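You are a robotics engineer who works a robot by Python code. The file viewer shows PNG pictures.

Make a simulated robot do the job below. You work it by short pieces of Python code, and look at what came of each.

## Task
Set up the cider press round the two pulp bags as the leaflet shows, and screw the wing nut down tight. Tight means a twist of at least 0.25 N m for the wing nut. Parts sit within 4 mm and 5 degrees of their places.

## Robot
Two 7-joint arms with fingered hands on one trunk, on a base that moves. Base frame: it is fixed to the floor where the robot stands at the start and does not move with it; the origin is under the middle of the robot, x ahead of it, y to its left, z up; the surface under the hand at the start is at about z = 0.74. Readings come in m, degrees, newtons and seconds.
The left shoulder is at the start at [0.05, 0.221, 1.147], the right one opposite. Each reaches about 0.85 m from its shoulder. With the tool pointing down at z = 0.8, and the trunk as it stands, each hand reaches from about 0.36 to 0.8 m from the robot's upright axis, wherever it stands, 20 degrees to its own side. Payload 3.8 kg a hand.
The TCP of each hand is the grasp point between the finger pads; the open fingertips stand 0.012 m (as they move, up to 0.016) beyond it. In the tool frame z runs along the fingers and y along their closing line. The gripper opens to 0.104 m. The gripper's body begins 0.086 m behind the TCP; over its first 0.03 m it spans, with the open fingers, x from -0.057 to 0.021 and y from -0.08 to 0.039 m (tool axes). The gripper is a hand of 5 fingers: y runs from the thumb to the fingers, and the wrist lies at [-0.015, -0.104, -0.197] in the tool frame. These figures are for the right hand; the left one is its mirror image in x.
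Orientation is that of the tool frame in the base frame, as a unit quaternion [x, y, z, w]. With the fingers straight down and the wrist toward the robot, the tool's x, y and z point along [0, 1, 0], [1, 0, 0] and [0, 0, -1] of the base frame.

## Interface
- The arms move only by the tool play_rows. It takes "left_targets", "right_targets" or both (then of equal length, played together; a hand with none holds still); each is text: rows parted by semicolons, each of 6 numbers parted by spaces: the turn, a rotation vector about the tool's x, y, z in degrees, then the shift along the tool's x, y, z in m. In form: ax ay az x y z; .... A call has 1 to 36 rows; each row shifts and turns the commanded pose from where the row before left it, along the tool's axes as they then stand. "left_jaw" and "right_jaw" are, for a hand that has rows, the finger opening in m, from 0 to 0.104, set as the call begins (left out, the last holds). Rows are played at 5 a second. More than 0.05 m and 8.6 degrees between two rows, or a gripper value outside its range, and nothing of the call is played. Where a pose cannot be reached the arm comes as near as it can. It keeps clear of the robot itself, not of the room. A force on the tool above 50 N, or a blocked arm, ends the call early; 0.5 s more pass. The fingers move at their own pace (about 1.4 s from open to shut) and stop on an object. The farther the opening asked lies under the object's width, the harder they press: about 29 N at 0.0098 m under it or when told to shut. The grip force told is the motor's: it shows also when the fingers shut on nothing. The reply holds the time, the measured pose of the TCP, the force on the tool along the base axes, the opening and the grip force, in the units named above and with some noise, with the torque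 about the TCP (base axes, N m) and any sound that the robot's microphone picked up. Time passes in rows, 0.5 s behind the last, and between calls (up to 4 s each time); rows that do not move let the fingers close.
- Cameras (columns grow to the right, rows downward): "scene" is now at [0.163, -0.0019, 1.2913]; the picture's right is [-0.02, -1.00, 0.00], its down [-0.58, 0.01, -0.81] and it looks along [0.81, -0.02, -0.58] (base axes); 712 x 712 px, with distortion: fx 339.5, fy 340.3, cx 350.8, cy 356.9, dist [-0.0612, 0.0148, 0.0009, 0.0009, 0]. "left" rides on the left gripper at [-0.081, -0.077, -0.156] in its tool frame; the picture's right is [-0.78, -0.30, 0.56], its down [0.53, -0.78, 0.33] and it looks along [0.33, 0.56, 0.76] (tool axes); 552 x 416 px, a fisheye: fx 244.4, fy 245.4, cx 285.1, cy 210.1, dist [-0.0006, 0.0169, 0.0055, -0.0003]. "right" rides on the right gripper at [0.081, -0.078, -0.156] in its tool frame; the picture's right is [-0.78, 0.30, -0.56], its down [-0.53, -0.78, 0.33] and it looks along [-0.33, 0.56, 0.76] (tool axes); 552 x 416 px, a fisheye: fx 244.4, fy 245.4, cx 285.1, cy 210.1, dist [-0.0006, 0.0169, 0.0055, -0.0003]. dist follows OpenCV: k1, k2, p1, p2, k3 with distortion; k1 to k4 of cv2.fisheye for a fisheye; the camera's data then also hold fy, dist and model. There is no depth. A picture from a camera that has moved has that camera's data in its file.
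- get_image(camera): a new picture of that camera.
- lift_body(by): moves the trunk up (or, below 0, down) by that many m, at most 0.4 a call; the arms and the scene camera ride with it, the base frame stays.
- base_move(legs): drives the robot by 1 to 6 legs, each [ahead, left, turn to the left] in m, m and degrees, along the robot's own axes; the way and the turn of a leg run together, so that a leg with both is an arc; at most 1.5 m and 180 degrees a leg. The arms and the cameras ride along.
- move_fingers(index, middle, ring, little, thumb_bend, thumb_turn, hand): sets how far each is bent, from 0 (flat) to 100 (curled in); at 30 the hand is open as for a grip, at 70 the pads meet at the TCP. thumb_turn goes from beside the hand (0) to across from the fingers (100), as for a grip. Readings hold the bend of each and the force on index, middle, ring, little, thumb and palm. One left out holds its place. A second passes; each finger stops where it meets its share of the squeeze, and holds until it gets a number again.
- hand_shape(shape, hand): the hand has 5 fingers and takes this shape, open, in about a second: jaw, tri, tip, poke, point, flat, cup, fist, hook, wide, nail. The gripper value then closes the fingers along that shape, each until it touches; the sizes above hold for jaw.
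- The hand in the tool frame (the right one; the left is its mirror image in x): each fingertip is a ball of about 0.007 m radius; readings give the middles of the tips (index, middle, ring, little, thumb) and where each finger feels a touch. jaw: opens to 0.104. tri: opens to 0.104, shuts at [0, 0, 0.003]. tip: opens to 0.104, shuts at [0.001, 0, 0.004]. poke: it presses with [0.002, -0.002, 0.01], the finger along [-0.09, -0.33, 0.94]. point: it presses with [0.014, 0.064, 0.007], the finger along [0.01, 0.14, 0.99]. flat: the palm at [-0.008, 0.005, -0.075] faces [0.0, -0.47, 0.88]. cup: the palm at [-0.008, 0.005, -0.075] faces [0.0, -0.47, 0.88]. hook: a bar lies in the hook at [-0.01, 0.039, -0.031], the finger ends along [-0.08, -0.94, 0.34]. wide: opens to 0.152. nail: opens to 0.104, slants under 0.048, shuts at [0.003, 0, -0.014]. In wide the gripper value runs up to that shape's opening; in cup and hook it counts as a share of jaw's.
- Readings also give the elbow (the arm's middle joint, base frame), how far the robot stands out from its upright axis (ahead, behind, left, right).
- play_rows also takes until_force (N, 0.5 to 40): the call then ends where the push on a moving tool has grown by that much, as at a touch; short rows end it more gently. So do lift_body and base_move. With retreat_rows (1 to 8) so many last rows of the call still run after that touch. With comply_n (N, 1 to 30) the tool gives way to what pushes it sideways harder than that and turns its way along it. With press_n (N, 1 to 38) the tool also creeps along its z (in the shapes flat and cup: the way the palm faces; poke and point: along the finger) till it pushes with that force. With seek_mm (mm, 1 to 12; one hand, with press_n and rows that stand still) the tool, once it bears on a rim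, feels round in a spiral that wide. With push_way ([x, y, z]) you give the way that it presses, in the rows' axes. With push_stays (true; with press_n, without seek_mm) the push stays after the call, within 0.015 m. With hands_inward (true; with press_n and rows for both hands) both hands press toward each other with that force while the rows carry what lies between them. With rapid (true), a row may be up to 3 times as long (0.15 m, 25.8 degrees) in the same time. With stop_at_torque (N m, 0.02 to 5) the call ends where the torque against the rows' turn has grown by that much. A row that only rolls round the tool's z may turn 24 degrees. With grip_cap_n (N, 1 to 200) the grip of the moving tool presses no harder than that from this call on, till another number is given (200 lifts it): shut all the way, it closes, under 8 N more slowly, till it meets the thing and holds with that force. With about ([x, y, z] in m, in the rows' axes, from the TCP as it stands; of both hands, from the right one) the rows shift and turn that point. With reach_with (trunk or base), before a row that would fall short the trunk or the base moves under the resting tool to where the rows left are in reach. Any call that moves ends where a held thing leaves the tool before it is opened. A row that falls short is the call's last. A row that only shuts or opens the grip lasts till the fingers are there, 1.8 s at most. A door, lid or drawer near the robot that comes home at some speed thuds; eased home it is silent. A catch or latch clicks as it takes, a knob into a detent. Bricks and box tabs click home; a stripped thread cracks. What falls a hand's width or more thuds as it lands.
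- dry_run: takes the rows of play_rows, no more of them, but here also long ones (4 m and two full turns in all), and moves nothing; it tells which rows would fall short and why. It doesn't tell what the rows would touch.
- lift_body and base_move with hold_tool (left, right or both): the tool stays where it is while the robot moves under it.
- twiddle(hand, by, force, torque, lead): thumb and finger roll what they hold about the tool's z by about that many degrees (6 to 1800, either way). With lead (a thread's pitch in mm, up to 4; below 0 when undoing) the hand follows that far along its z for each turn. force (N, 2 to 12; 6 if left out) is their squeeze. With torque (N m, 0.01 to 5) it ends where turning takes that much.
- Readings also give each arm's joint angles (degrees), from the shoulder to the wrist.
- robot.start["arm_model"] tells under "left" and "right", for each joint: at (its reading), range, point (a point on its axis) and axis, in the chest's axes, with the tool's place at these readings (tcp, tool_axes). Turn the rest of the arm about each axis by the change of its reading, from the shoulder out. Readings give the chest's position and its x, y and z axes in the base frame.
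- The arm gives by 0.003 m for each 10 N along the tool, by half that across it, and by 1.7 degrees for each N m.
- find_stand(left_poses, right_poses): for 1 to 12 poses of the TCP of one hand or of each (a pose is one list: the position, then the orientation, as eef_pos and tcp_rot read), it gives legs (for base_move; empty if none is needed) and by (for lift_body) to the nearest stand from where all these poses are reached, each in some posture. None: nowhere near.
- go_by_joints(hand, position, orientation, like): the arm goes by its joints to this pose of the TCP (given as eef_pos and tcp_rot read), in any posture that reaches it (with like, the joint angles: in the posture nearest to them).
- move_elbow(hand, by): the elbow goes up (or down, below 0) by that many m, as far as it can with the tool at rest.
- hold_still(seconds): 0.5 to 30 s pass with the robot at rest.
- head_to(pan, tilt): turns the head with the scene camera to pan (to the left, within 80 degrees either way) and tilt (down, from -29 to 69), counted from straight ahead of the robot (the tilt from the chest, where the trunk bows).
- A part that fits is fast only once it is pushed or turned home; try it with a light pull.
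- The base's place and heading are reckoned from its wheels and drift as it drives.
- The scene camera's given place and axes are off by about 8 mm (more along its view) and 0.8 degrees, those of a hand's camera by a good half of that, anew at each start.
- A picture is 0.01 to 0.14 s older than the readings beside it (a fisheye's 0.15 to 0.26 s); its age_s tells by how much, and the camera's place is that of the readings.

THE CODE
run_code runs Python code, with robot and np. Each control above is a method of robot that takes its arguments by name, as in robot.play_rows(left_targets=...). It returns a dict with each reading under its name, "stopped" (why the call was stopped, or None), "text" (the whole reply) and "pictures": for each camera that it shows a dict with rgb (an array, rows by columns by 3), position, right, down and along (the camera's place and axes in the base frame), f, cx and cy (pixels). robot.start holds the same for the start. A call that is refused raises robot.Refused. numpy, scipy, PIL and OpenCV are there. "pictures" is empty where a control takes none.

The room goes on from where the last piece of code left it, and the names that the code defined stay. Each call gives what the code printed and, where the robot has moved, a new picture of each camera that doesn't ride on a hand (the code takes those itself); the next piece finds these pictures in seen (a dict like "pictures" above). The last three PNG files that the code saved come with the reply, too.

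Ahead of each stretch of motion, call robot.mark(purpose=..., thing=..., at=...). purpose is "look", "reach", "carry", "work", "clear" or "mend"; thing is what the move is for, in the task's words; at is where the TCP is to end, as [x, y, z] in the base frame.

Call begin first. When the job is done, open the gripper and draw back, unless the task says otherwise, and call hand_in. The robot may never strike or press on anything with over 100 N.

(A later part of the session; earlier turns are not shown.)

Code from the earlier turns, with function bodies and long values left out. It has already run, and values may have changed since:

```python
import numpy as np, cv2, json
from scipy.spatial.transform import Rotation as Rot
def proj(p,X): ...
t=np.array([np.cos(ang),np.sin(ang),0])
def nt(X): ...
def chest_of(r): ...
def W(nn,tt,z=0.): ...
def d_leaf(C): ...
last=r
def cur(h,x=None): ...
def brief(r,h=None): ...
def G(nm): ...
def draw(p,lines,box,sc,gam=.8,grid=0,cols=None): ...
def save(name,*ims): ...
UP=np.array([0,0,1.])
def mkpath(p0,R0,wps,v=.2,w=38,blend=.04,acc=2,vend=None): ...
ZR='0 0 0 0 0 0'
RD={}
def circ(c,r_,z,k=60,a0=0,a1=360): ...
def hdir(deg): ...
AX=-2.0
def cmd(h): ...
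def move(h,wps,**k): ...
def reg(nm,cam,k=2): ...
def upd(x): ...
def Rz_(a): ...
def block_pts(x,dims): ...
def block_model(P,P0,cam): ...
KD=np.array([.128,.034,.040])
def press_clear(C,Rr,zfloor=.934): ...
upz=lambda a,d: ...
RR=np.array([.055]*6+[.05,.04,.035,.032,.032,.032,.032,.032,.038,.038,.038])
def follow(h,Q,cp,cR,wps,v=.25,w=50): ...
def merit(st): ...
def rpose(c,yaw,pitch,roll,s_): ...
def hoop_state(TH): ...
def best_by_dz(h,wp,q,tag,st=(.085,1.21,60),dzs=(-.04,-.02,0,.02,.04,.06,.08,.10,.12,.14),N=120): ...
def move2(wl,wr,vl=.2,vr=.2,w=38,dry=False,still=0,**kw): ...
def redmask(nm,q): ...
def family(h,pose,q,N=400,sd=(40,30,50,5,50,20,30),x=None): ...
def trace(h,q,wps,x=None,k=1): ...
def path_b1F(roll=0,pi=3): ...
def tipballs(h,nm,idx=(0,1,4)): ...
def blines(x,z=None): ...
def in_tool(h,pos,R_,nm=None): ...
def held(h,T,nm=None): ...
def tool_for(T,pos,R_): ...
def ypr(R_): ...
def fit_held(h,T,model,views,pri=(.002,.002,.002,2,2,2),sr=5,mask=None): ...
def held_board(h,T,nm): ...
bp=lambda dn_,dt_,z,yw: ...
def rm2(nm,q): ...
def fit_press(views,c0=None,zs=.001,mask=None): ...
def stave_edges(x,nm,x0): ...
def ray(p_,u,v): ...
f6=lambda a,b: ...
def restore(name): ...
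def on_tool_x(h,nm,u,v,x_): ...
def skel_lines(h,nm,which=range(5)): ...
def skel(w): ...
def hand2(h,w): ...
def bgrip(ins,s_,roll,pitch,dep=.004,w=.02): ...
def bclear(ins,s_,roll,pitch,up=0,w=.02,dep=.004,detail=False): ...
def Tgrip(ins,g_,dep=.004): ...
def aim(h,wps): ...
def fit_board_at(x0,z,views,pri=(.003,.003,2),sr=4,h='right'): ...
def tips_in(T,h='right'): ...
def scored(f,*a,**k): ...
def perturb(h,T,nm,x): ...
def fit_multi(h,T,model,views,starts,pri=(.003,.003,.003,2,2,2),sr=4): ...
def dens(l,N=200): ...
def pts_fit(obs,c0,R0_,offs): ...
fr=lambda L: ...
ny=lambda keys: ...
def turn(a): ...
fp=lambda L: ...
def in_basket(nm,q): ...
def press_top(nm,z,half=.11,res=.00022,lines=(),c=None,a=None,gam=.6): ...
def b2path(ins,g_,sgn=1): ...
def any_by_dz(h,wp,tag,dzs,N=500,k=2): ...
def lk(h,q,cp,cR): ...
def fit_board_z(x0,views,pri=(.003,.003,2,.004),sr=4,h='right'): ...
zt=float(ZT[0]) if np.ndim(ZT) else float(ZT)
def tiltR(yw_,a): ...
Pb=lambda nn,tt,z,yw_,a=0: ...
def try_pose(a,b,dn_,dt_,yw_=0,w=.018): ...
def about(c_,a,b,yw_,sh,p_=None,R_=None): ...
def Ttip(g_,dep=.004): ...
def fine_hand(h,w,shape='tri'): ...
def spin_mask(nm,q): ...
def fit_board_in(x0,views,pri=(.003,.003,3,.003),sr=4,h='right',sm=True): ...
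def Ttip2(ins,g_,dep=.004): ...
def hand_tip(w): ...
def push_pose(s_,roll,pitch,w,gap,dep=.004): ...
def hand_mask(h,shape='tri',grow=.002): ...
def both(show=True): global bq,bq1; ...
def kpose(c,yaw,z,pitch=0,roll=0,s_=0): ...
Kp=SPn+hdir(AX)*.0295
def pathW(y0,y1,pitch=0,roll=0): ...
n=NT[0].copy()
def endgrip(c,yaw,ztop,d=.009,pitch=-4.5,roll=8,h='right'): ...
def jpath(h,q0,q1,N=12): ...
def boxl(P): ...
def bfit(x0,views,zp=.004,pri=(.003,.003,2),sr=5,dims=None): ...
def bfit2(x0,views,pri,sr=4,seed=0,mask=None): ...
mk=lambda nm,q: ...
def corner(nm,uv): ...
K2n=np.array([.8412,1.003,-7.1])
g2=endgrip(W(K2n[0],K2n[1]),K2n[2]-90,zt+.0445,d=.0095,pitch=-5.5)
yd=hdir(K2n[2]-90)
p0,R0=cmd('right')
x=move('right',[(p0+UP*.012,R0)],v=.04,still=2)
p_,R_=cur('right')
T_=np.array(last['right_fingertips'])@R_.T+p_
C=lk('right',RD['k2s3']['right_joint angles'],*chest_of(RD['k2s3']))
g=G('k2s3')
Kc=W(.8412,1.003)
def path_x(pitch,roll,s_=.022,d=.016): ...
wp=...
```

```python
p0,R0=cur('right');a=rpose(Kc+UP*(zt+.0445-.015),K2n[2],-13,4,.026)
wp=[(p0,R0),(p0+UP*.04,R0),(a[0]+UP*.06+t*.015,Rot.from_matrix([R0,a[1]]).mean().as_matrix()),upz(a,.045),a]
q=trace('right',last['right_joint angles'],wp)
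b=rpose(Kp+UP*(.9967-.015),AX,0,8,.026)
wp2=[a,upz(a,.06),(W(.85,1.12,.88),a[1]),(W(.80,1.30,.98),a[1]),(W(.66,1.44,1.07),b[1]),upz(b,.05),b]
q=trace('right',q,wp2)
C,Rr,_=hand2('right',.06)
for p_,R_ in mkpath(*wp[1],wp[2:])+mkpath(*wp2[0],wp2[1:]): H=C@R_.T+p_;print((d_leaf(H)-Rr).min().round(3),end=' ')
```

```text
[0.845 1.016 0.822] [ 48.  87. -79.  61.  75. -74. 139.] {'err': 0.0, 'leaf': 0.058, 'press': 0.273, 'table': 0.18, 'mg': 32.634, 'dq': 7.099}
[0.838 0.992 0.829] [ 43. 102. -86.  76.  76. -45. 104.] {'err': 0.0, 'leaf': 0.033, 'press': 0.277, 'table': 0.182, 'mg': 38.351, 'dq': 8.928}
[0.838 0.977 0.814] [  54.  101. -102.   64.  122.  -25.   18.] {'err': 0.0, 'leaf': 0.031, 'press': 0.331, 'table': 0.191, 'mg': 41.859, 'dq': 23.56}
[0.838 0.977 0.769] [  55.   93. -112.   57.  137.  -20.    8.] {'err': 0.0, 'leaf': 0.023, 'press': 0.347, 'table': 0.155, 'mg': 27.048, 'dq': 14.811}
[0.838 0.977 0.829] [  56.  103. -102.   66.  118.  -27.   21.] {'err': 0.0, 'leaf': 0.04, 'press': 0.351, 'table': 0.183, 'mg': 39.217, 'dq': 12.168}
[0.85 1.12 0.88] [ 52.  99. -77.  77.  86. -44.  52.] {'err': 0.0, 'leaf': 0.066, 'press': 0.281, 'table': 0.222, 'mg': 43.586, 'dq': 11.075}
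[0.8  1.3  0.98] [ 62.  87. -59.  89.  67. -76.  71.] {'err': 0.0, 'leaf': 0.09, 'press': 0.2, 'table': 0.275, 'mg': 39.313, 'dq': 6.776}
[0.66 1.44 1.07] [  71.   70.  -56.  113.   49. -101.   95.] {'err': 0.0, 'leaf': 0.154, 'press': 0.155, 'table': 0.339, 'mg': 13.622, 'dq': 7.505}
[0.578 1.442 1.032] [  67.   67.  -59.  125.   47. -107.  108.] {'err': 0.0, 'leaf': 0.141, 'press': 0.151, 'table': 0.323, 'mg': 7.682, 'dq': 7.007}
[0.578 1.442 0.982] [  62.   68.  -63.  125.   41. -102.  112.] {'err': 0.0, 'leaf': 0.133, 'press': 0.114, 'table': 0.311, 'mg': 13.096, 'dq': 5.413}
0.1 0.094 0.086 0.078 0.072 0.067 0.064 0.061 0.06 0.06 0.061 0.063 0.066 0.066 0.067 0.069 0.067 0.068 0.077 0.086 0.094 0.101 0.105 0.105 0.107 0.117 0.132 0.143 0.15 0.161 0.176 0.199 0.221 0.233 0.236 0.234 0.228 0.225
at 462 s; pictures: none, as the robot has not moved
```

```python
robot.mark(purpose='mend',thing='block',at=list(a[0]))
p0,R0=cmd('right');x=move('right',[(p0+UP*.04,R0)],v=.1,quiet=True)
x=upd(robot.hand_shape(shape='tri',hand='right'));reg('k2g','right')
x=move('right',aim('right',[wp[2],upz(a,.052)]),jaw=.06,v=.1,w=40,still=1,until_force=None) if False else move('right',aim('right',[wp[2],upz(a,.052)]),jaw=.06,v=.1,w=40,still=1)
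reg('k2h','right');reg('k2s5','scene');print(x['right_fingertips'])
xg=bfit([.8412,1.003,-7.1,.005],['k2g']);xh=bfit(xg,['k2h'],pri=(.005,.005,2),zp=.003,sr=6)
p_,R_=cur('right');T_=np.array(last['right_fingertips'])@R_.T+p_
save('a.png',draw(G('k2h'),boxl(block_pts(xh,KD)+UP*xh[3])+[[q_] for q_ in T_],(130,130,430,400),3,.7),draw(G('k2s5'),[lk('right',last['right_joint angles'],*chest_of(last))[:15]],(450,200,712,400),3,.7))
trace('right',last['right_joint angles'],[cur('right'),a])
```

```text
t 468.1 stopped None base [0.0747 1.2168] 58.1 chest [0.8907, 0.8185, 1.2189]
right nt [0.8414 0.9816 0.8168] F [0.1, -0.1, -0.4] M [-0.01, 0.03, 0.02] w 0.0597 g 0.2 [0.0, 0.0, 0.0, 0.0, 0.0, 0.0] q [52.2, 100.7, -101.1, 63.6, 125.6, -24.6, 15.5]
  * right joints allow a turn about the tool's z of [0.0, 0.0]
   off target mm [ 0.8  1.  -0.1] deg 0.23
[[0.0091, 0.0368, 0.0033], [-0.0089, 0.0362, 0.0045], [-0.0245, -0.0069, -0.0547], [-0.037, -0.0075, -0.0619], [0.0003, -0.0387, 0.0029]]
edge_fit ['k2g'] [ 0.8413  1.0037 -5.2579  0.0052] score 47.6 of 157
edge_fit ['k2h'] [ 0.8437  1.0039 -5.5604  0.0029] score 52.3 of 154
[0.838 0.977 0.769] [  53.   93. -110.   57.  138.  -20.    7.] {'err': 0.0, 'leaf': 0.023, 'press': 0.346, 'table': 0.154, 'mg': 25.832, 'dq': 12.568}
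at 468 s; pictures: scene, a.png
```

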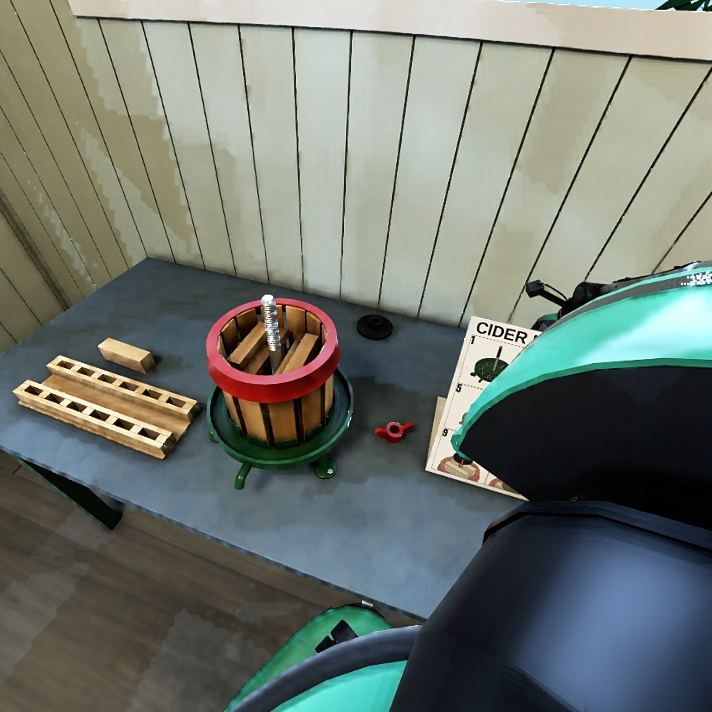

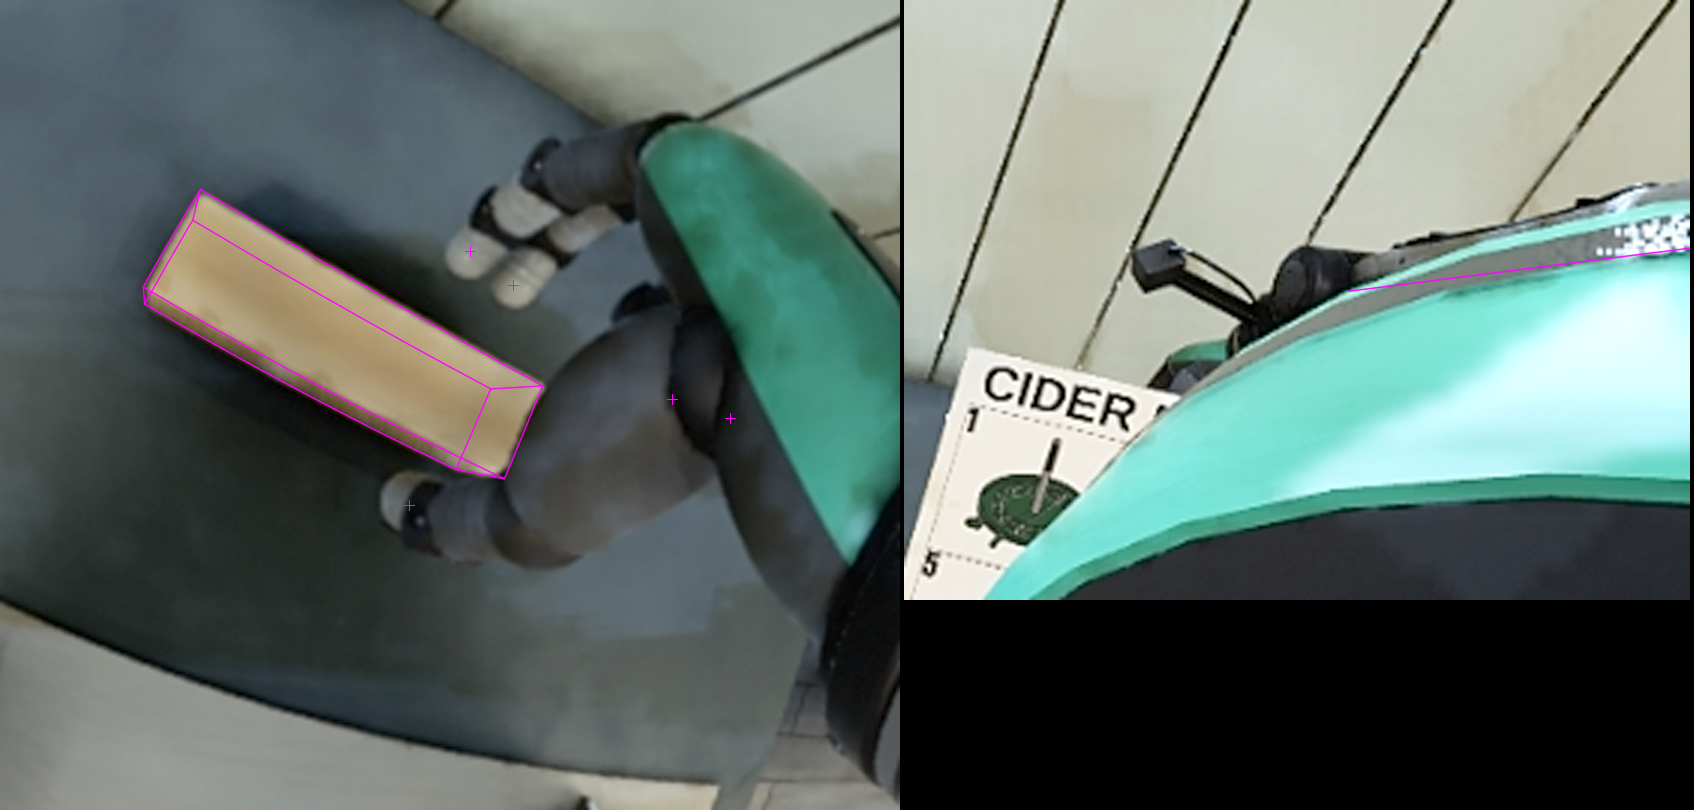

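```python
Kc=W(.8435,1.0039);a=rpose(Kc+UP*(zt+.043-.0155),-5.5,-13,4,.026)
x=move('right',aim('right',[upz(a,.025),a]),v=.06,until_force=4)
if not x['stopped']:
    x=upd(robot.play_rows(right_targets=ZR+';'+ZR,right_jaw=0.,grip_cap_n=15));brief(x,'right');print(x['right_fingertips'])
reg('k2i','right');reg('k2s6','scene');p_,R_=cur('right');T_=np.array(last['right_fingertips'])@R_.T+p_
save('a.png',draw(G('k2i'),[[q_] for q_ in T_],(130,130,430,400),3,.7),draw(G('k2s6'),[],(450,200,712,400),3,.7))
```

```text
t 470.7 stopped None base [0.0747 1.2168] 58.1 chest [0.8908, 0.8185, 1.2189]
right nt [0.84   0.9771 0.7674] F [1.1, 0.0, -0.2] M [-0.02, -0.01, 0.0] w 0.0597 g 0.0 [0.1, 0.1, 0.0, 0.1, 0.0, 0.1] q [53.0, 92.1, -110.5, 54.8, 142.0, -21.1, 2.8]
  * right joints allow a turn about the tool's z of [0.0, 0.0]
   off target mm [0.2 0.1 0.5] deg 0.31
t 472.8 stopped None base [0.0747 1.2168] 58.1 chest [0.8907, 0.8186, 1.2189]
right nt [0.8399 0.9772 0.7677] F [0.2, 0.2, 1.7] M [-0.01, 0.02, 0.03] w 0.0284 g 15.2 [7.1, 6.4, 0.0, 0.1, 13.8, 0.1] q [52.9, 92.1, -110.5, 54.9, 141.8, -21.1, 2.9]
  * left_mean force [0.12, 0.02, 0.03]
  * right_mean force [0.0, -0.06, 0.11]
  * right_touch [[0.0077, 0.0163, 0.0051], [-0.0087, 0.0159, 0.0049], None, None, [0.0001, -0.0191, 0.0019]]
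  * right joints allow a turn about the tool's z of [0.0, 0.0]
[[0.0081, 0.021, 0.0034], [-0.0074, 0.0204, 0.0038], [-0.0243, -0.0068, -0.0627], [-0.0362, -0.0083, -0.0673], [-0.0001, -0.0246, 0.0031]]
at 473 s; pictures: scene, a.png
```

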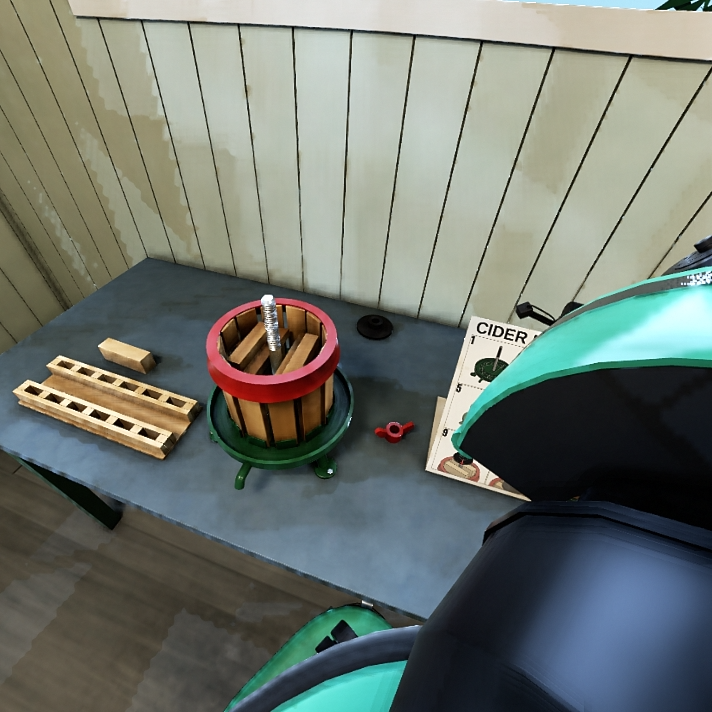

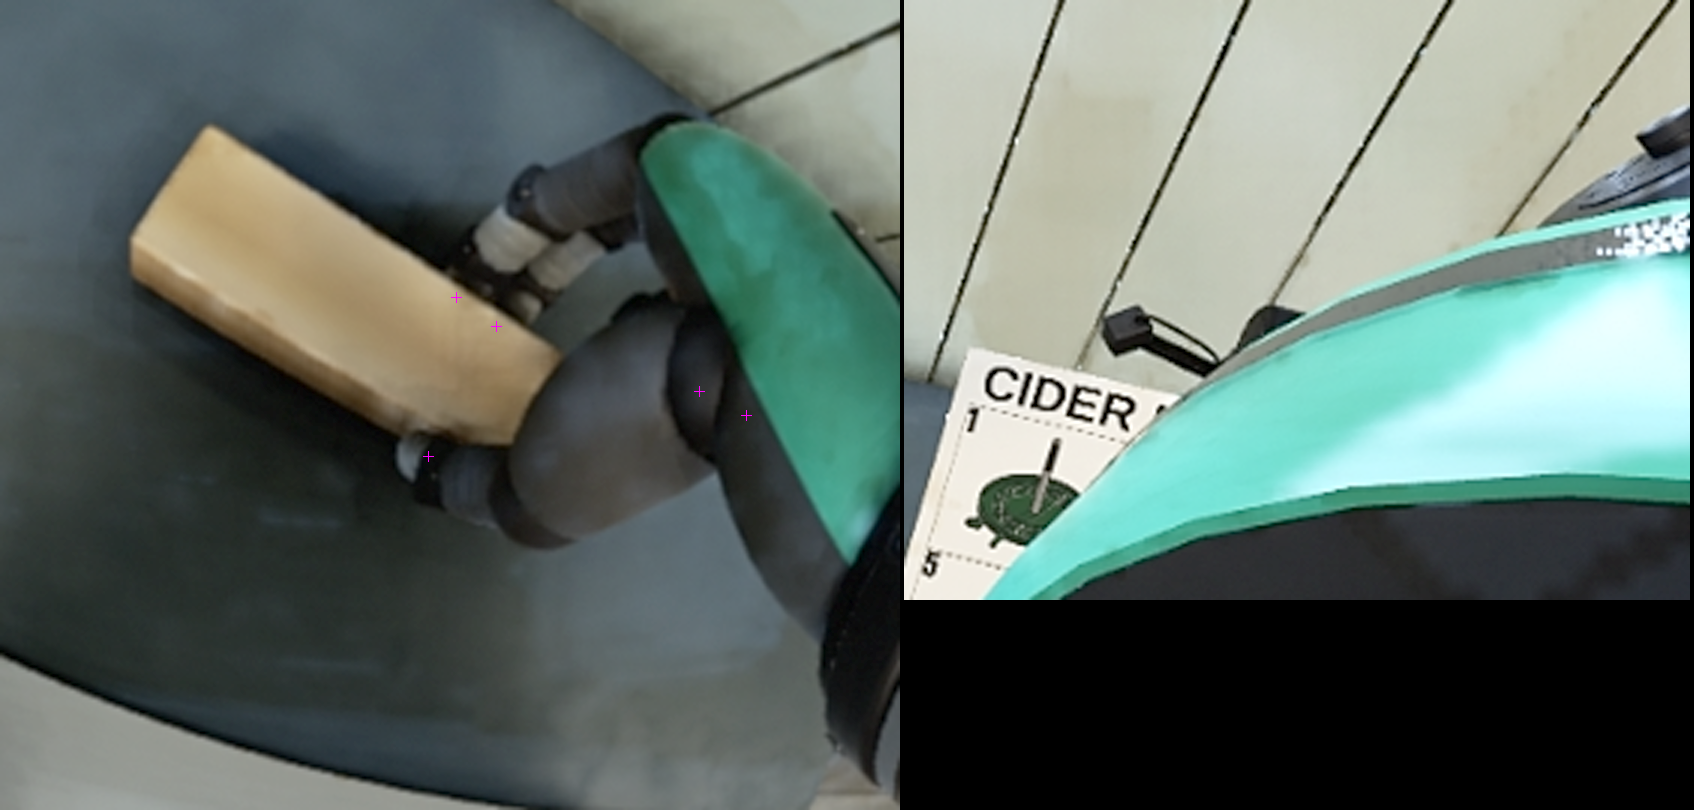

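```python
KL=np.array([[a_*KD[1]/2,b_*KD[0]/2,c_*KD[2]] for a_ in (-1,1) for b_ in (-1,1) for c_ in (0,1)])
def kmodel(c,R_,cam,c0,R0_): return block_model(KL@R_.T+c,KL@R0_.T+c0,cam)
def kl(c,R_): return boxl(KL@R_.T+c)
TK0=in_tool('right',Kc+UP*(zt+.003),Rz_(-5.5));TK0=fit_held('right',TK0,kmodel,['k2i'],pri=(.002,.002,.002,5,5,3),sr=7)
robot.mark(purpose='carry',thing='block',at=list(W(.579,1.442,.981)))
p0,R0=cmd('right');x=move('right',[(p0+UP*.045,R0)],v=.08,still=1);print(x['right_fingertips'])
reg('k2j','right');TK=fit_held('right',TK0,kmodel,['k2j'],pri=(.002,.002,.002,6,6,3),sr=9);TK=fit_held('right',TK,kmodel,['k2j'])
save('a.png',draw(G('k2i'),kl(*held('right',TK0,'k2i')),(150,150,370,330),4,.7),draw(G('k2j'),kl(*held('right',TK)),(150,150,370,330),4,.7))
```

```text
edge_fit ['k2i'] [-0.0028 -0.0005 -0.0006  0.3774  1.7275 -0.1984] score 41.1 of 126
 held at [0.84   1.0036 0.7417] (-5.7, array([ 0.03 , -0.007]))
t 474.2 stopped None base [0.0747 1.2168] 58.1 chest [0.8908, 0.8184, 1.2189]
right nt [0.8407 0.977  0.812 ] F [0.4, 0.3, -1.4] M [-0.01, 0.04, 0.0] w 0.0284 g 14.7 [6.8, 6.8, 0.0, 0.0, 13.6, 0.0] q [52.6, 99.6, -102.1, 61.9, 126.6, -25.4, 12.9]
  * right_touch [[0.0082, 0.0165, 0.0048], [-0.0085, 0.0157, 0.0043], None, None, [0.0006, -0.0199, 0.0021]]
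  * right joints allow a turn about the tool's z of [0.0, 0.0]
   off target mm [0.8 0.1 0.5] deg 0.41
[[0.0081, 0.021, 0.0034], [-0.009, 0.0196, 0.0037], [-0.0252, -0.0046, -0.0664], [-0.0368, -0.0052, -0.0703], [0.0015, -0.0241, 0.0031]]
edge_fit ['k2j'] [-0.0006  0.0002  0.     -2.5879  1.7303  0.2863] score 39.5 of 124
 held at [0.8393 1.0023 0.7848] (-5.6, array([0.062, 0.038]))
edge_fit ['k2j'] [-0.0001 -0.0004  0.     -0.9028 -0.1879 -0.3343] score 39.7 of 123
 held at [0.8394 1.0015 0.7845] (-6.0, array([0.059, 0.053]))
at 474 s; pictures: scene, a.png
```

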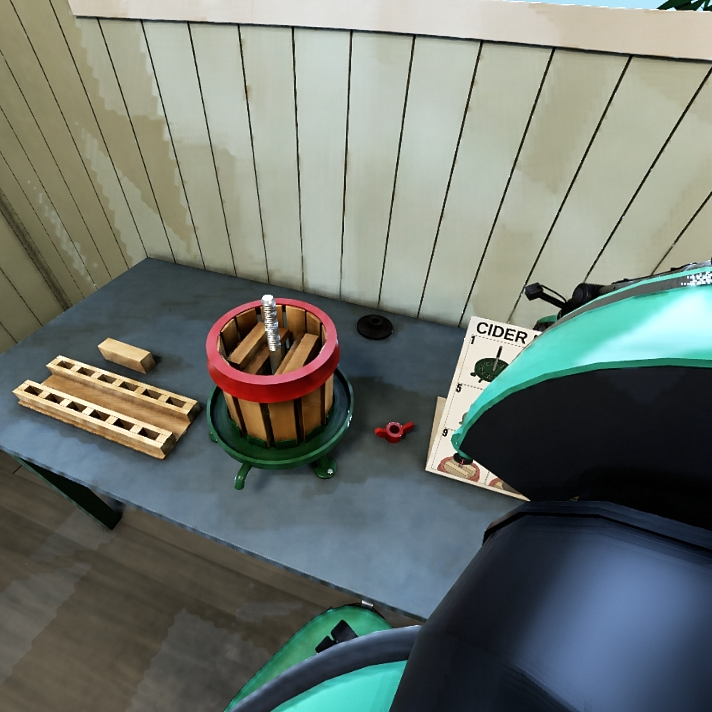

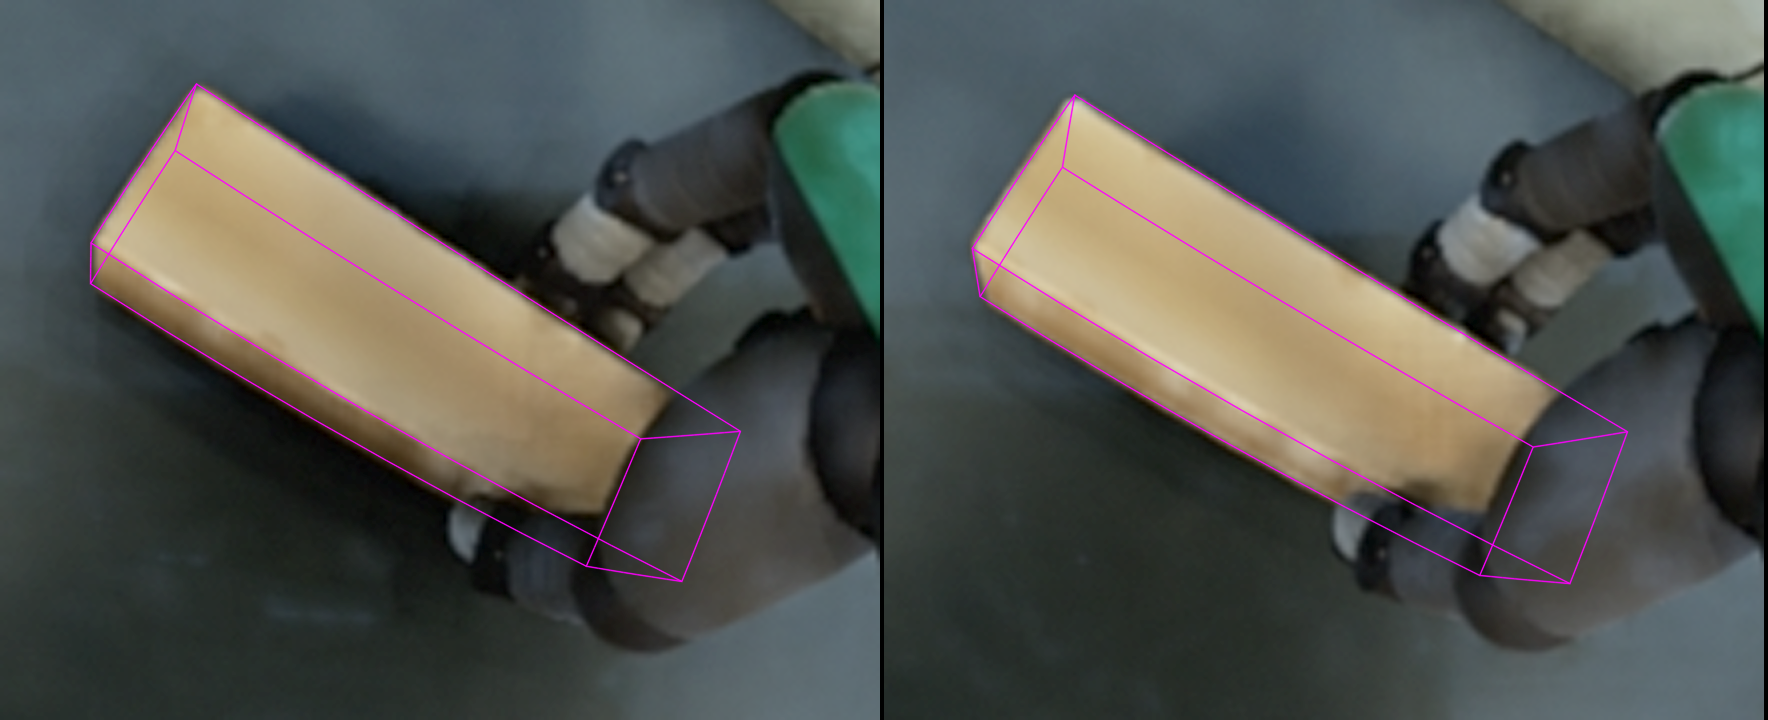

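```python
b=tool_for(TK,Kp+n*.012+UP*1.008,Rz_(AX)@Rot.from_euler('x',2,degrees=True).as_matrix());print(nt(b[0]),ypr(Rz_(AX)@Rot.from_euler('x',2,degrees=True).as_matrix()))
p0,R0=cur('right');wp=[(W(.85,1.12,.89),R0),(W(.80,1.30,1.0),R0),(W(.68,1.43,1.05),b[1]),b]
q=trace('right',last['right_joint angles'],[(p0,R0)]+wp)
x=move('right',aim('right',wp),v=[.2,.22,.2,.12],still=1)
reg('k2k','right');reg('k2s7','scene');TK1=fit_held('right',TK,kmodel,['k2k'],pri=(.002,.002,.002,6,6,3),sr=9);TK1=fit_held('right',TK1,kmodel,['k2k'])
save('a.png',draw(G('k2k'),kl(*held('right',TK1)),(110,120,390,380),3,.7),draw(G('k2s7'),kl(*held('right',TK1)),(190,200,380,400),4,.7))
```

```text
[0.5921 1.4413 1.0333] (-2.6, array([-0.002, -0.035]))
[0.85 1.12 0.89] [ 49. 100. -74.  77.  88. -44.  49.] {'err': 0.0, 'leaf': 0.067, 'press': 0.286, 'table': 0.214, 'mg': 44.715, 'dq': 14.911}
[0.8 1.3 1. ] [ 58.  87. -53.  89.  68. -79.  68.] {'err': 0.0, 'leaf': 0.102, 'press': 0.218, 'table': 0.288, 'mg': 36.42, 'dq': 7.525}
[0.68 1.43 1.05] [ 65.  73. -50. 106.  59. -94.  88.] {'err': 0.0, 'leaf': 0.154, 'press': 0.164, 'table': 0.337, 'mg': 21.041, 'dq': 6.048}
[0.592 1.441 1.033] [  63.   71.  -52.  120.   57. -100.  102.] {'err': 0.0, 'leaf': 0.145, 'press': 0.153, 'table': 0.327, 'mg': 14.943, 'dq': 7.392}
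t 478.5 stopped None base [0.0747 1.2168] 58.1 chest [0.8898, 0.8188, 1.2204]
right nt [0.5942 1.4398 1.0334] F [0.2, -0.8, -2.1] M [-0.03, 0.04, 0.0] w 0.0273 g 14.8 [6.4, 7.4, 0.1, 0.0, 13.8, 0.0] q [65.5, 72.2, -54.3, 120.0, 58.0, -98.4, 101.9]
  * right_touch [[0.0078, 0.0159, 0.0059], [-0.009, 0.0162, 0.0046], None, None, [-0.0007, -0.0193, 0.0016]]
  * right joints allow a turn about the tool's z of [80.0, -250.0]
   off target mm [ 2.6 -1.5  0.7] deg 0.14
edge_fit ['k2k'] [-0.0003  0.0008  0.0001 -2.8622  2.204   4.6786] score 35.1 of 122
 held at [0.5893 1.466  1.0072] (2.5, array([0.039, 0.013]))
edge_fit ['k2k'] [ 0.0003 -0.0006 -0.0001 -0.6737  0.0029  0.2197] score 39.5 of 122
 held at [0.5895 1.4651 1.0068] (2.7, array([0.039, 0.025]))
at 479 s; pictures: scene, a.png
```

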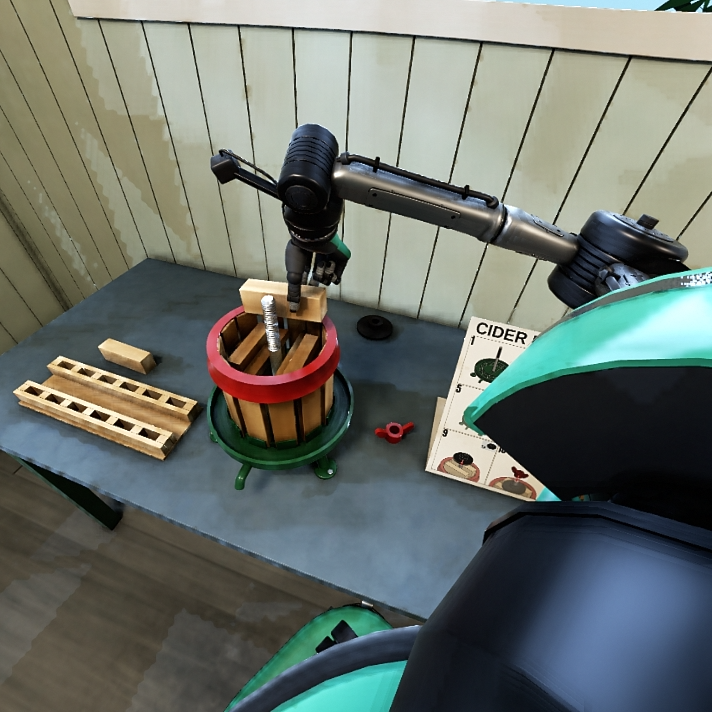

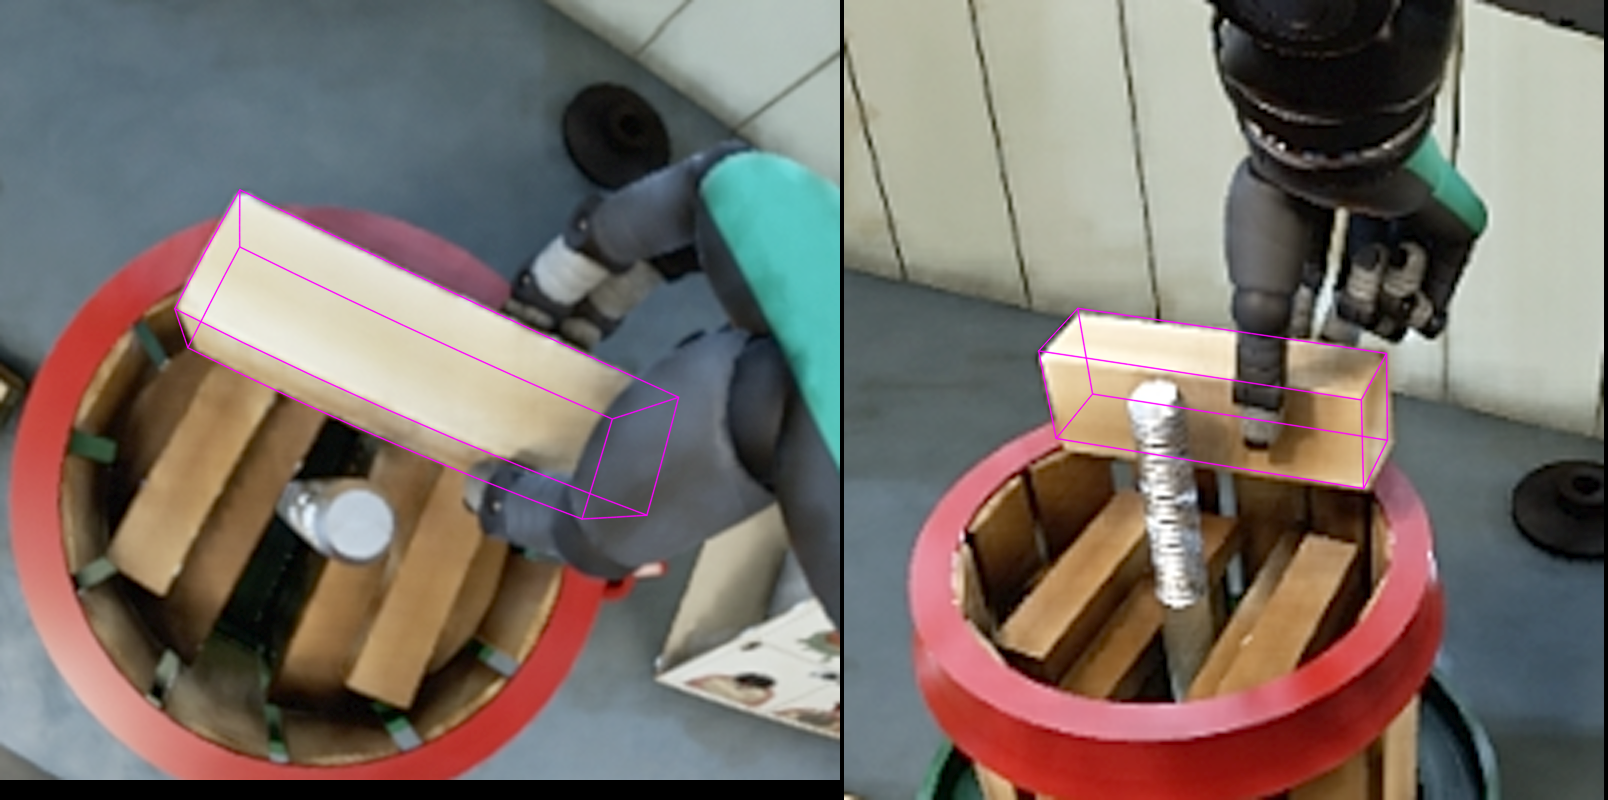

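```python
def krel(h,T,vh,vs,c0=None,show=True):
    out=[]
    for v_ in (vh,vs):
        T1=fit_held(h,T,kmodel,[v_]);c,R_=held(h,T1,v_);hc=fit_press([v_],c0=c0,zs=.002);print('  ',v_,'block-hoop (press axes) mm',(Rz_(AX).T@(c-hc)*1e3).round(1),ypr(R_));out.append((T1,hc))
    return out
o=krel('right',TK1,'k2k','k2s7')
def spl(c): return [circ(c*[1,1,0],.0085,c[2]+.071),circ(c*[1,1,0],.0085,c[2]),circ(c*[1,1,0],.0843,c[2]),circ(c*[1,1,0],.101,c[2])]
save('a.png',draw(G('k2k'),kl(*held('right',o[0][0]))+spl(o[0][1]),(110,120,390,390),3,.7),draw(G('k2s7'),kl(*held('right',o[1][0]))+spl(o[1][1]),(190,250,380,420),5,.7))
```

```text
edge_fit ['k2k'] [ 0.0001  0.0001 -0.0001 -0.0572 -0.3034 -0.0114] score 39.7 of 122
 held at [0.5898 1.4652 1.0066] (2.6, array([0.033, 0.026]))
edge_fit ['k2k'] [-0.0036  0.0022 -0.0004] score 89.5 of 247
 hoop [0.5467 1.471  0.9826]
   k2k block-hoop (press axes) mm [43.3 -3.8 24. ] (2.6, array([0.033, 0.026]))
edge_fit ['k2s7'] [-0.0006 -0.0006 -0.0007 -1.0352 -0.3928  0.6848] score 28.5 of 89
 held at [0.5889 1.464  1.0055] (3.3, array([0.031, 0.043]))
edge_fit ['k2s7'] [-0.001   0.0006  0.0001] score 60.3 of 162
 hoop [0.5493 1.4694 0.9831]
   k2s7 block-hoop (press axes) mm [39.7 -3.6 22.4] (3.3, array([0.031, 0.043]))
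at 479 s; pictures: a.png
```

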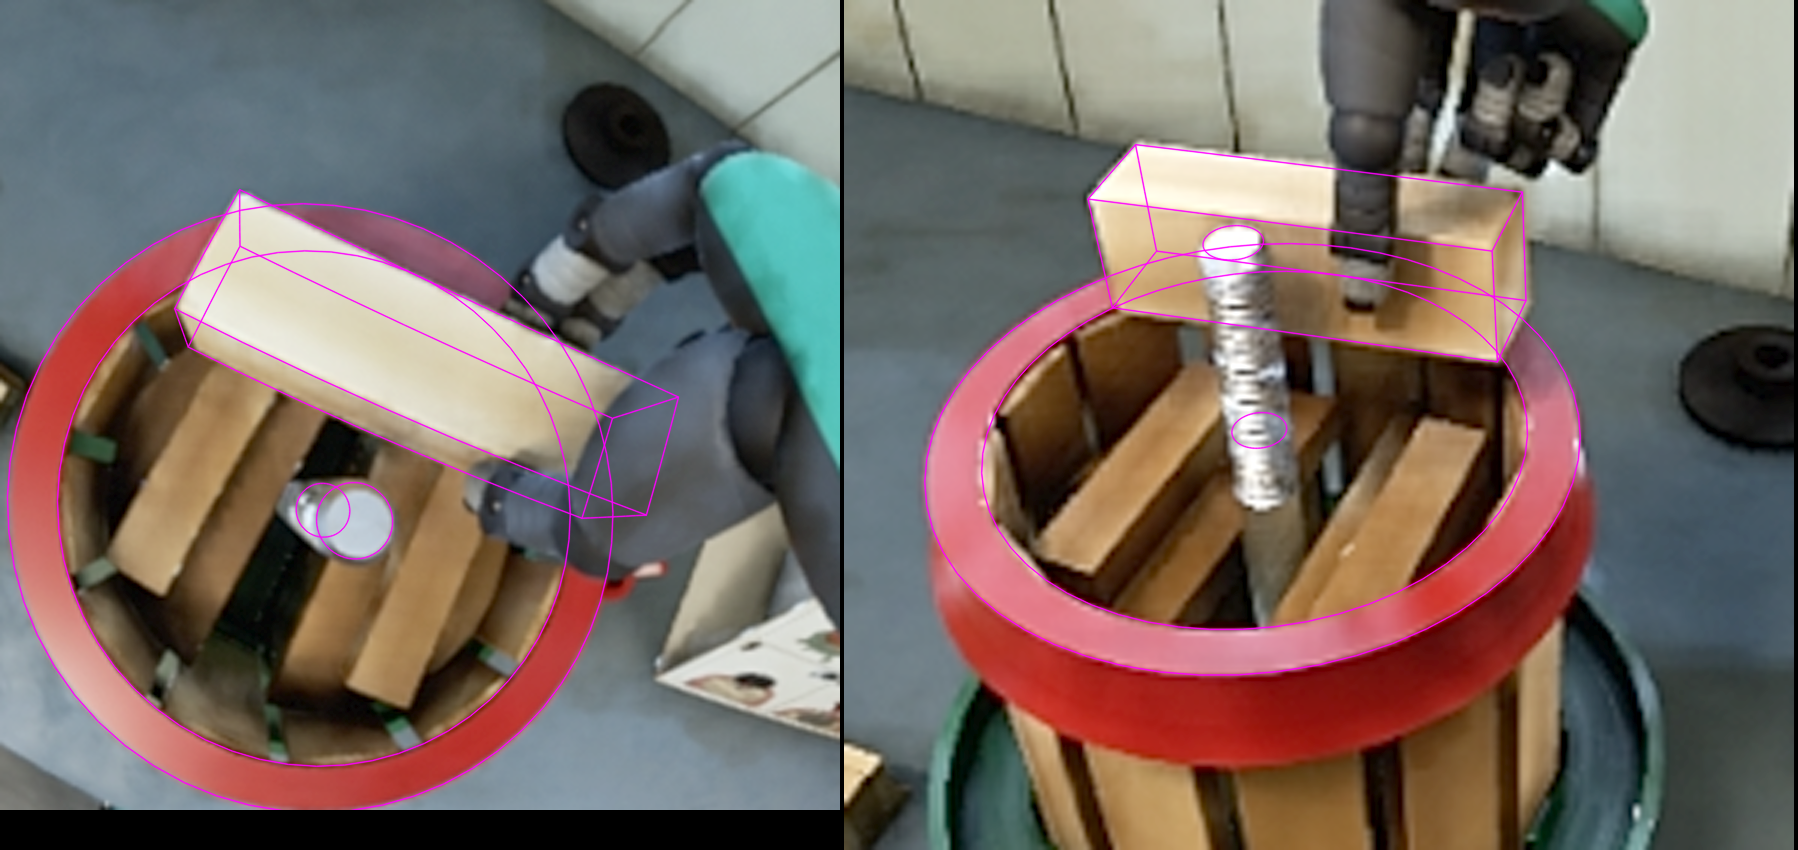

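```python
A_=Rz_(AX);TK=o[0][0];c,Rk=held('right',TK);hc=c-A_@np.array([.0425,-.0037,.0235])
Rk=Rot.from_matrix([held('right',o[0][0])[1],held('right',o[1][0])[1]]).mean().as_matrix();TK=in_tool('right',c,Rk)
fin=tool_for(TK,hc+A_@np.array([.0287,0,-.0265]),A_);C,Rr,nmz=hand2('right',.034);H=C@fin[1].T+fin[0]-hc*[1,1,0]
for cl in press_clear(H,Rr)[:2]: i=cl.argmin();print(nmz[i],cl[i].round(4))
print('tool',nt(fin[0]),(A_.T@fin[1]).round(2))
tg=tool_for(TK,hc+A_@np.array([.0287,0,.004]),A_)
x=move('right',aim('right',[(tg[0]+UP*.008,tg[1]),tg]),v=.04,w=15,still=1,until_force=4)
reg('k2l','right');reg('k2s8','scene');o=krel('right',TK,'k2l','k2s8',hc)
save('a.png',draw(G('k2l'),kl(*held('right',o[0][0]))+spl(o[0][1]),(110,120,390,390),3,.7),draw(G('k2s8'),kl(*held('right',o[1][0]))+spl(o[1][1]),(190,250,380,420),5,.7))
```

```text
mid1 0.0011
th0 0.0092
tool [0.5771 1.443  0.9826] [[ 0.07  0.99 -0.13]
 [ 0.98 -0.05  0.21]
 [ 0.2  -0.14 -0.97]]
t 480.4 stopped None base [0.0747 1.2168] 58.1 chest [0.8907, 0.8175, 1.2183]
right nt [0.5751 1.4435 1.0111] F [0.7, -1.0, -2.2] M [-0.05, -0.03, -0.02] w 0.0282 g 15.1 [8.1, 6.6, 0.0, 0.0, 13.7, 0.0] q [65.2, 70.6, -58.6, 123.8, 53.3, -100.1, 113.4]
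  * right_touch [[0.0091, 0.0159, 0.0045], [-0.009, 0.0168, 0.0042], None, None, [0.0008, -0.0194, 0.0015]]
  * right joints allow a turn about the tool's z of [70.0, -260.0]
   off target mm [ 0.6 -1.2 -1.8] deg 0.07
edge_fit ['k2l'] [ 0.0014  0.0004 -0.      0.2741  0.3232 -2.9113] score 30.8 of 122
 held at [0.5768 1.4705 0.9852] (-5.7, array([ 0.005, -0.007]))
edge_fit ['k2l'] [ 0.0024 -0.001  -0.0002] score 115.0 of 313
 hoop [0.5499 1.4698 0.9829]
   k2l block-hoop (press axes) mm [26.9  2.   2.3] (-5.7, array([ 0.005, -0.007]))
edge_fit ['k2s8'] [ 0.0006  0.0005  0.0003 -0.7     0.5537 -2.1246] score 27.5 of 91
 held at [0.5755 1.4702 0.9851] (-4.9, array([0.01, 0.01]))
edge_fit ['k2s8'] [ 0.0022 -0.0013 -0.0006] score 62.0 of 163
 hoop [0.5497 1.4695 0.9826]
   k2s8 block-hoop (press axes) mm [25.8  1.9  2.6] (-4.9, array([0.01, 0.01]))
at 480 s; pictures: scene, a.png
```

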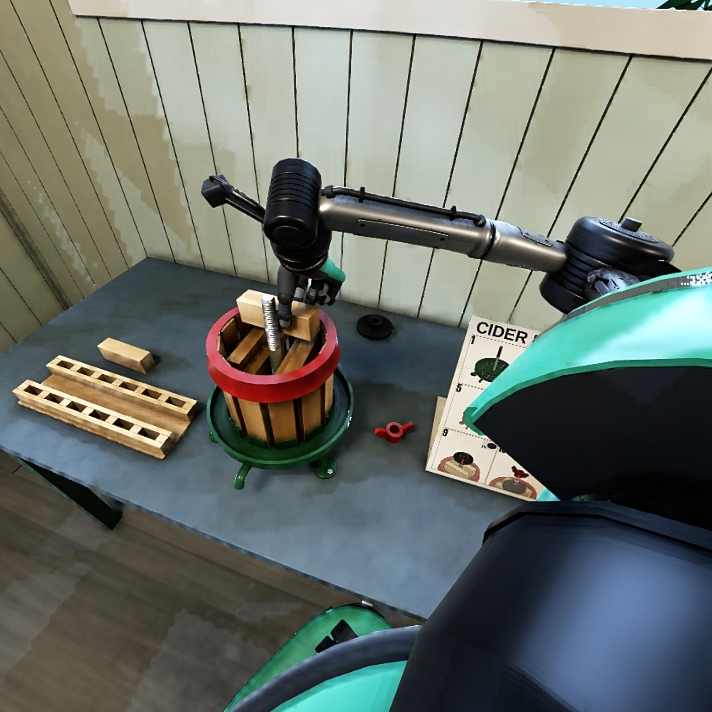

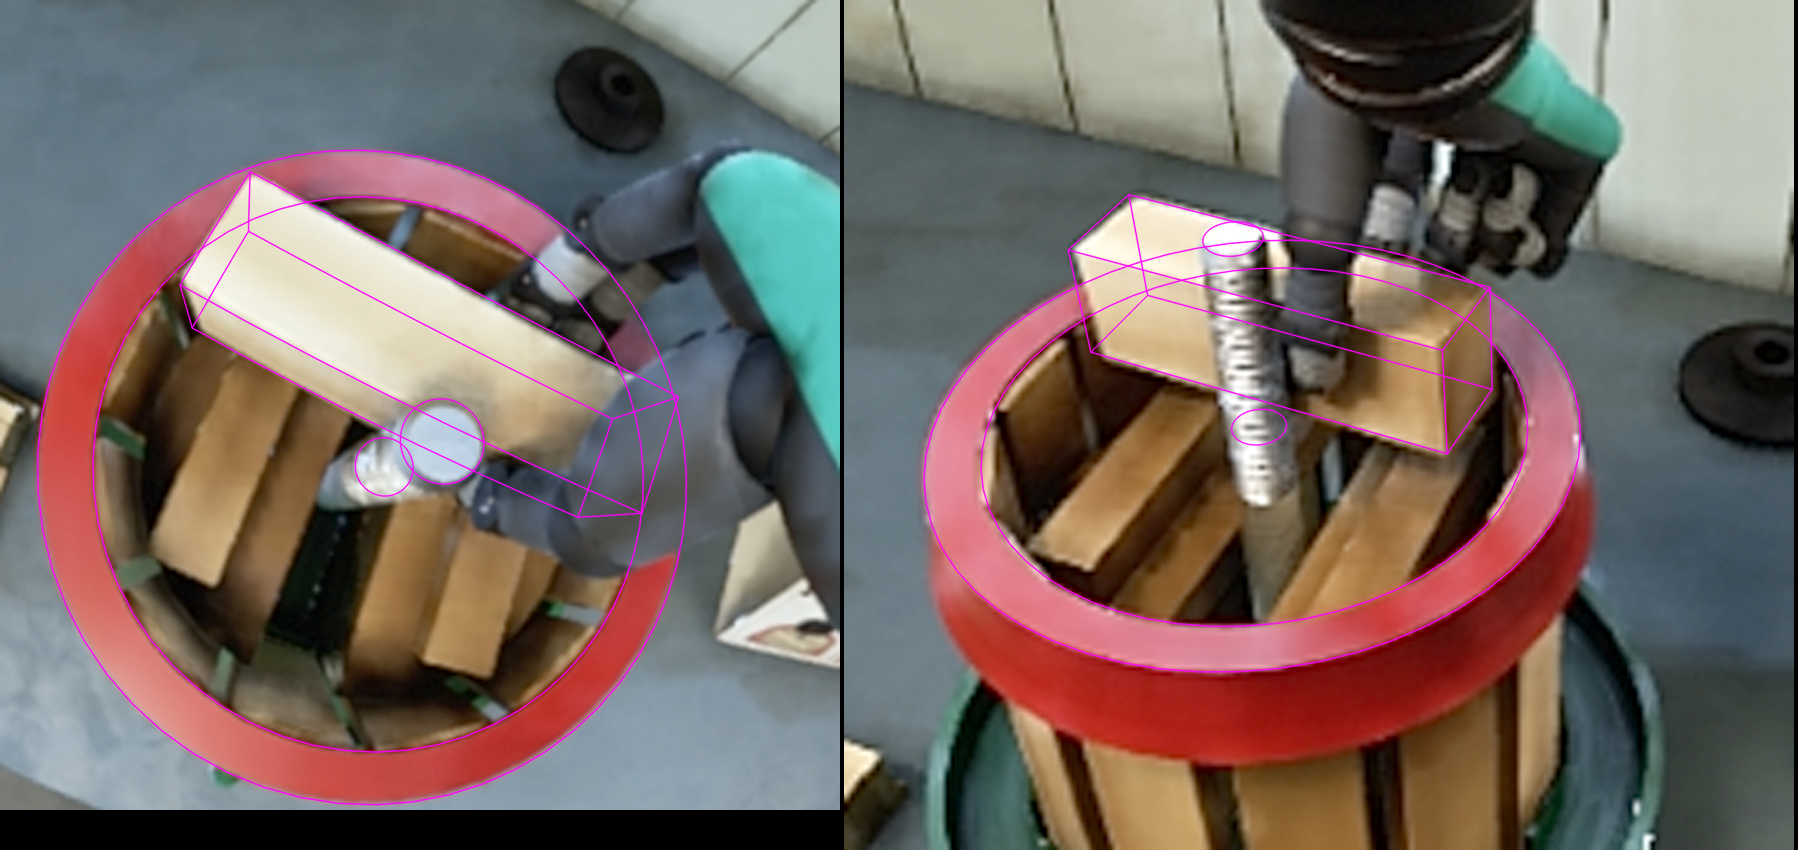

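```python
def ksync(h,o):
    c,R1=held(h,o[0][0]);c2,R2=held(h,o[1][0]);Rk=Rot.from_matrix([R1,R2]).mean([.6,.4]).as_matrix();d1=A_.T@(c-o[0][1]);d2=A_.T@(c2-o[1][1]);d=d1*[.75,.5,.5]+d2*[.25,.5,.5]
    return in_tool(h,c,Rk),c-A_@d
TK,hc=ksync('right',o);Rt_=turn(-.5)@A_
wp=[tool_for(TK,hc+A_@np.array([.0284,0,z_]),Rt_) for z_ in (.0015,-.012,-.031)]
x=move('right',aim('right',wp),v=[.012,.02,.02],w=10,until_force=3.5)
reg('k2m','right');reg('k2s9','scene');o=krel('right',TK,'k2m','k2s9',hc)
save('a.png',draw(G('k2m'),kl(*held('right',o[0][0]))+spl(o[0][1]),(110,120,390,390),3,.7),draw(G('k2s9'),kl(*held('right',o[1][0]))+spl(o[1][1]),(190,250,380,420),5,.7))
```

```text
t 483.2 stopped stopped in row 12 (right hand): the force on the tool changed by as much as was asked; the commanded pose now lies on the row's line, as far along as the tool got base [0.0747 1.2168] 58.1 chest [0.8905, 0.8177, 1.2183]
right nt [0.5771 1.4428 0.9862] F [0.6, 0.5, -0.9] M [-0.04, -0.02, -0.04] w 0.0288 g 14.8 [7.6, 6.4, 0.0, 0.0, 13.3, 0.0] q [62.0, 71.7, -60.0, 124.0, 50.1, -95.5, 112.6]
  * right_touch [[0.0089, 0.0167, 0.0052], [-0.0092, 0.0159, 0.0038], None, None, [0.0003, -0.0185, 0.0021]]
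  * right joints allow a turn about the tool's z of [70.0, -80.0]
  * stopped in row 12 (right hand) the force on the tool changed by as much as was asked; the commanded pose now lies on the row's line, as far along as the tool got
   off target mm [0.3 0.2 6.6] deg 0.31
edge_fit ['k2m'] [-0.001  -0.0003  0.0002  0.2945  0.7109  0.3336] score 38.7 of 128
 held at [0.5768 1.4697 0.9607] (-3.0, array([ 0.008, -0.004]))
edge_fit ['k2m'] [-0.0003  0.001   0.0007] score 139.4 of 372
 hoop [0.5499 1.4708 0.9835]
   k2m block-hoop (press axes) mm [ 26.9   0.1 -22.8] (-3.0, array([ 0.008, -0.004]))
edge_fit ['k2s9'] [-0.0009 -0.0013 -0.0008  0.7466 -0.5102 -0.1801] score 26.4 of 87
 held at [0.5777 1.4689 0.9599] (-3.5, array([-0.013, -0.012]))
edge_fit ['k2s9'] [-0.0005 -0.0006 -0.0006] score 66.1 of 179
 hoop [0.5497 1.4692 0.9822]
   k2s9 block-hoop (press axes) mm [ 27.9   0.9 -22.3] (-3.5, array([-0.013, -0.012]))
at 483 s; pictures: scene, a.png
```

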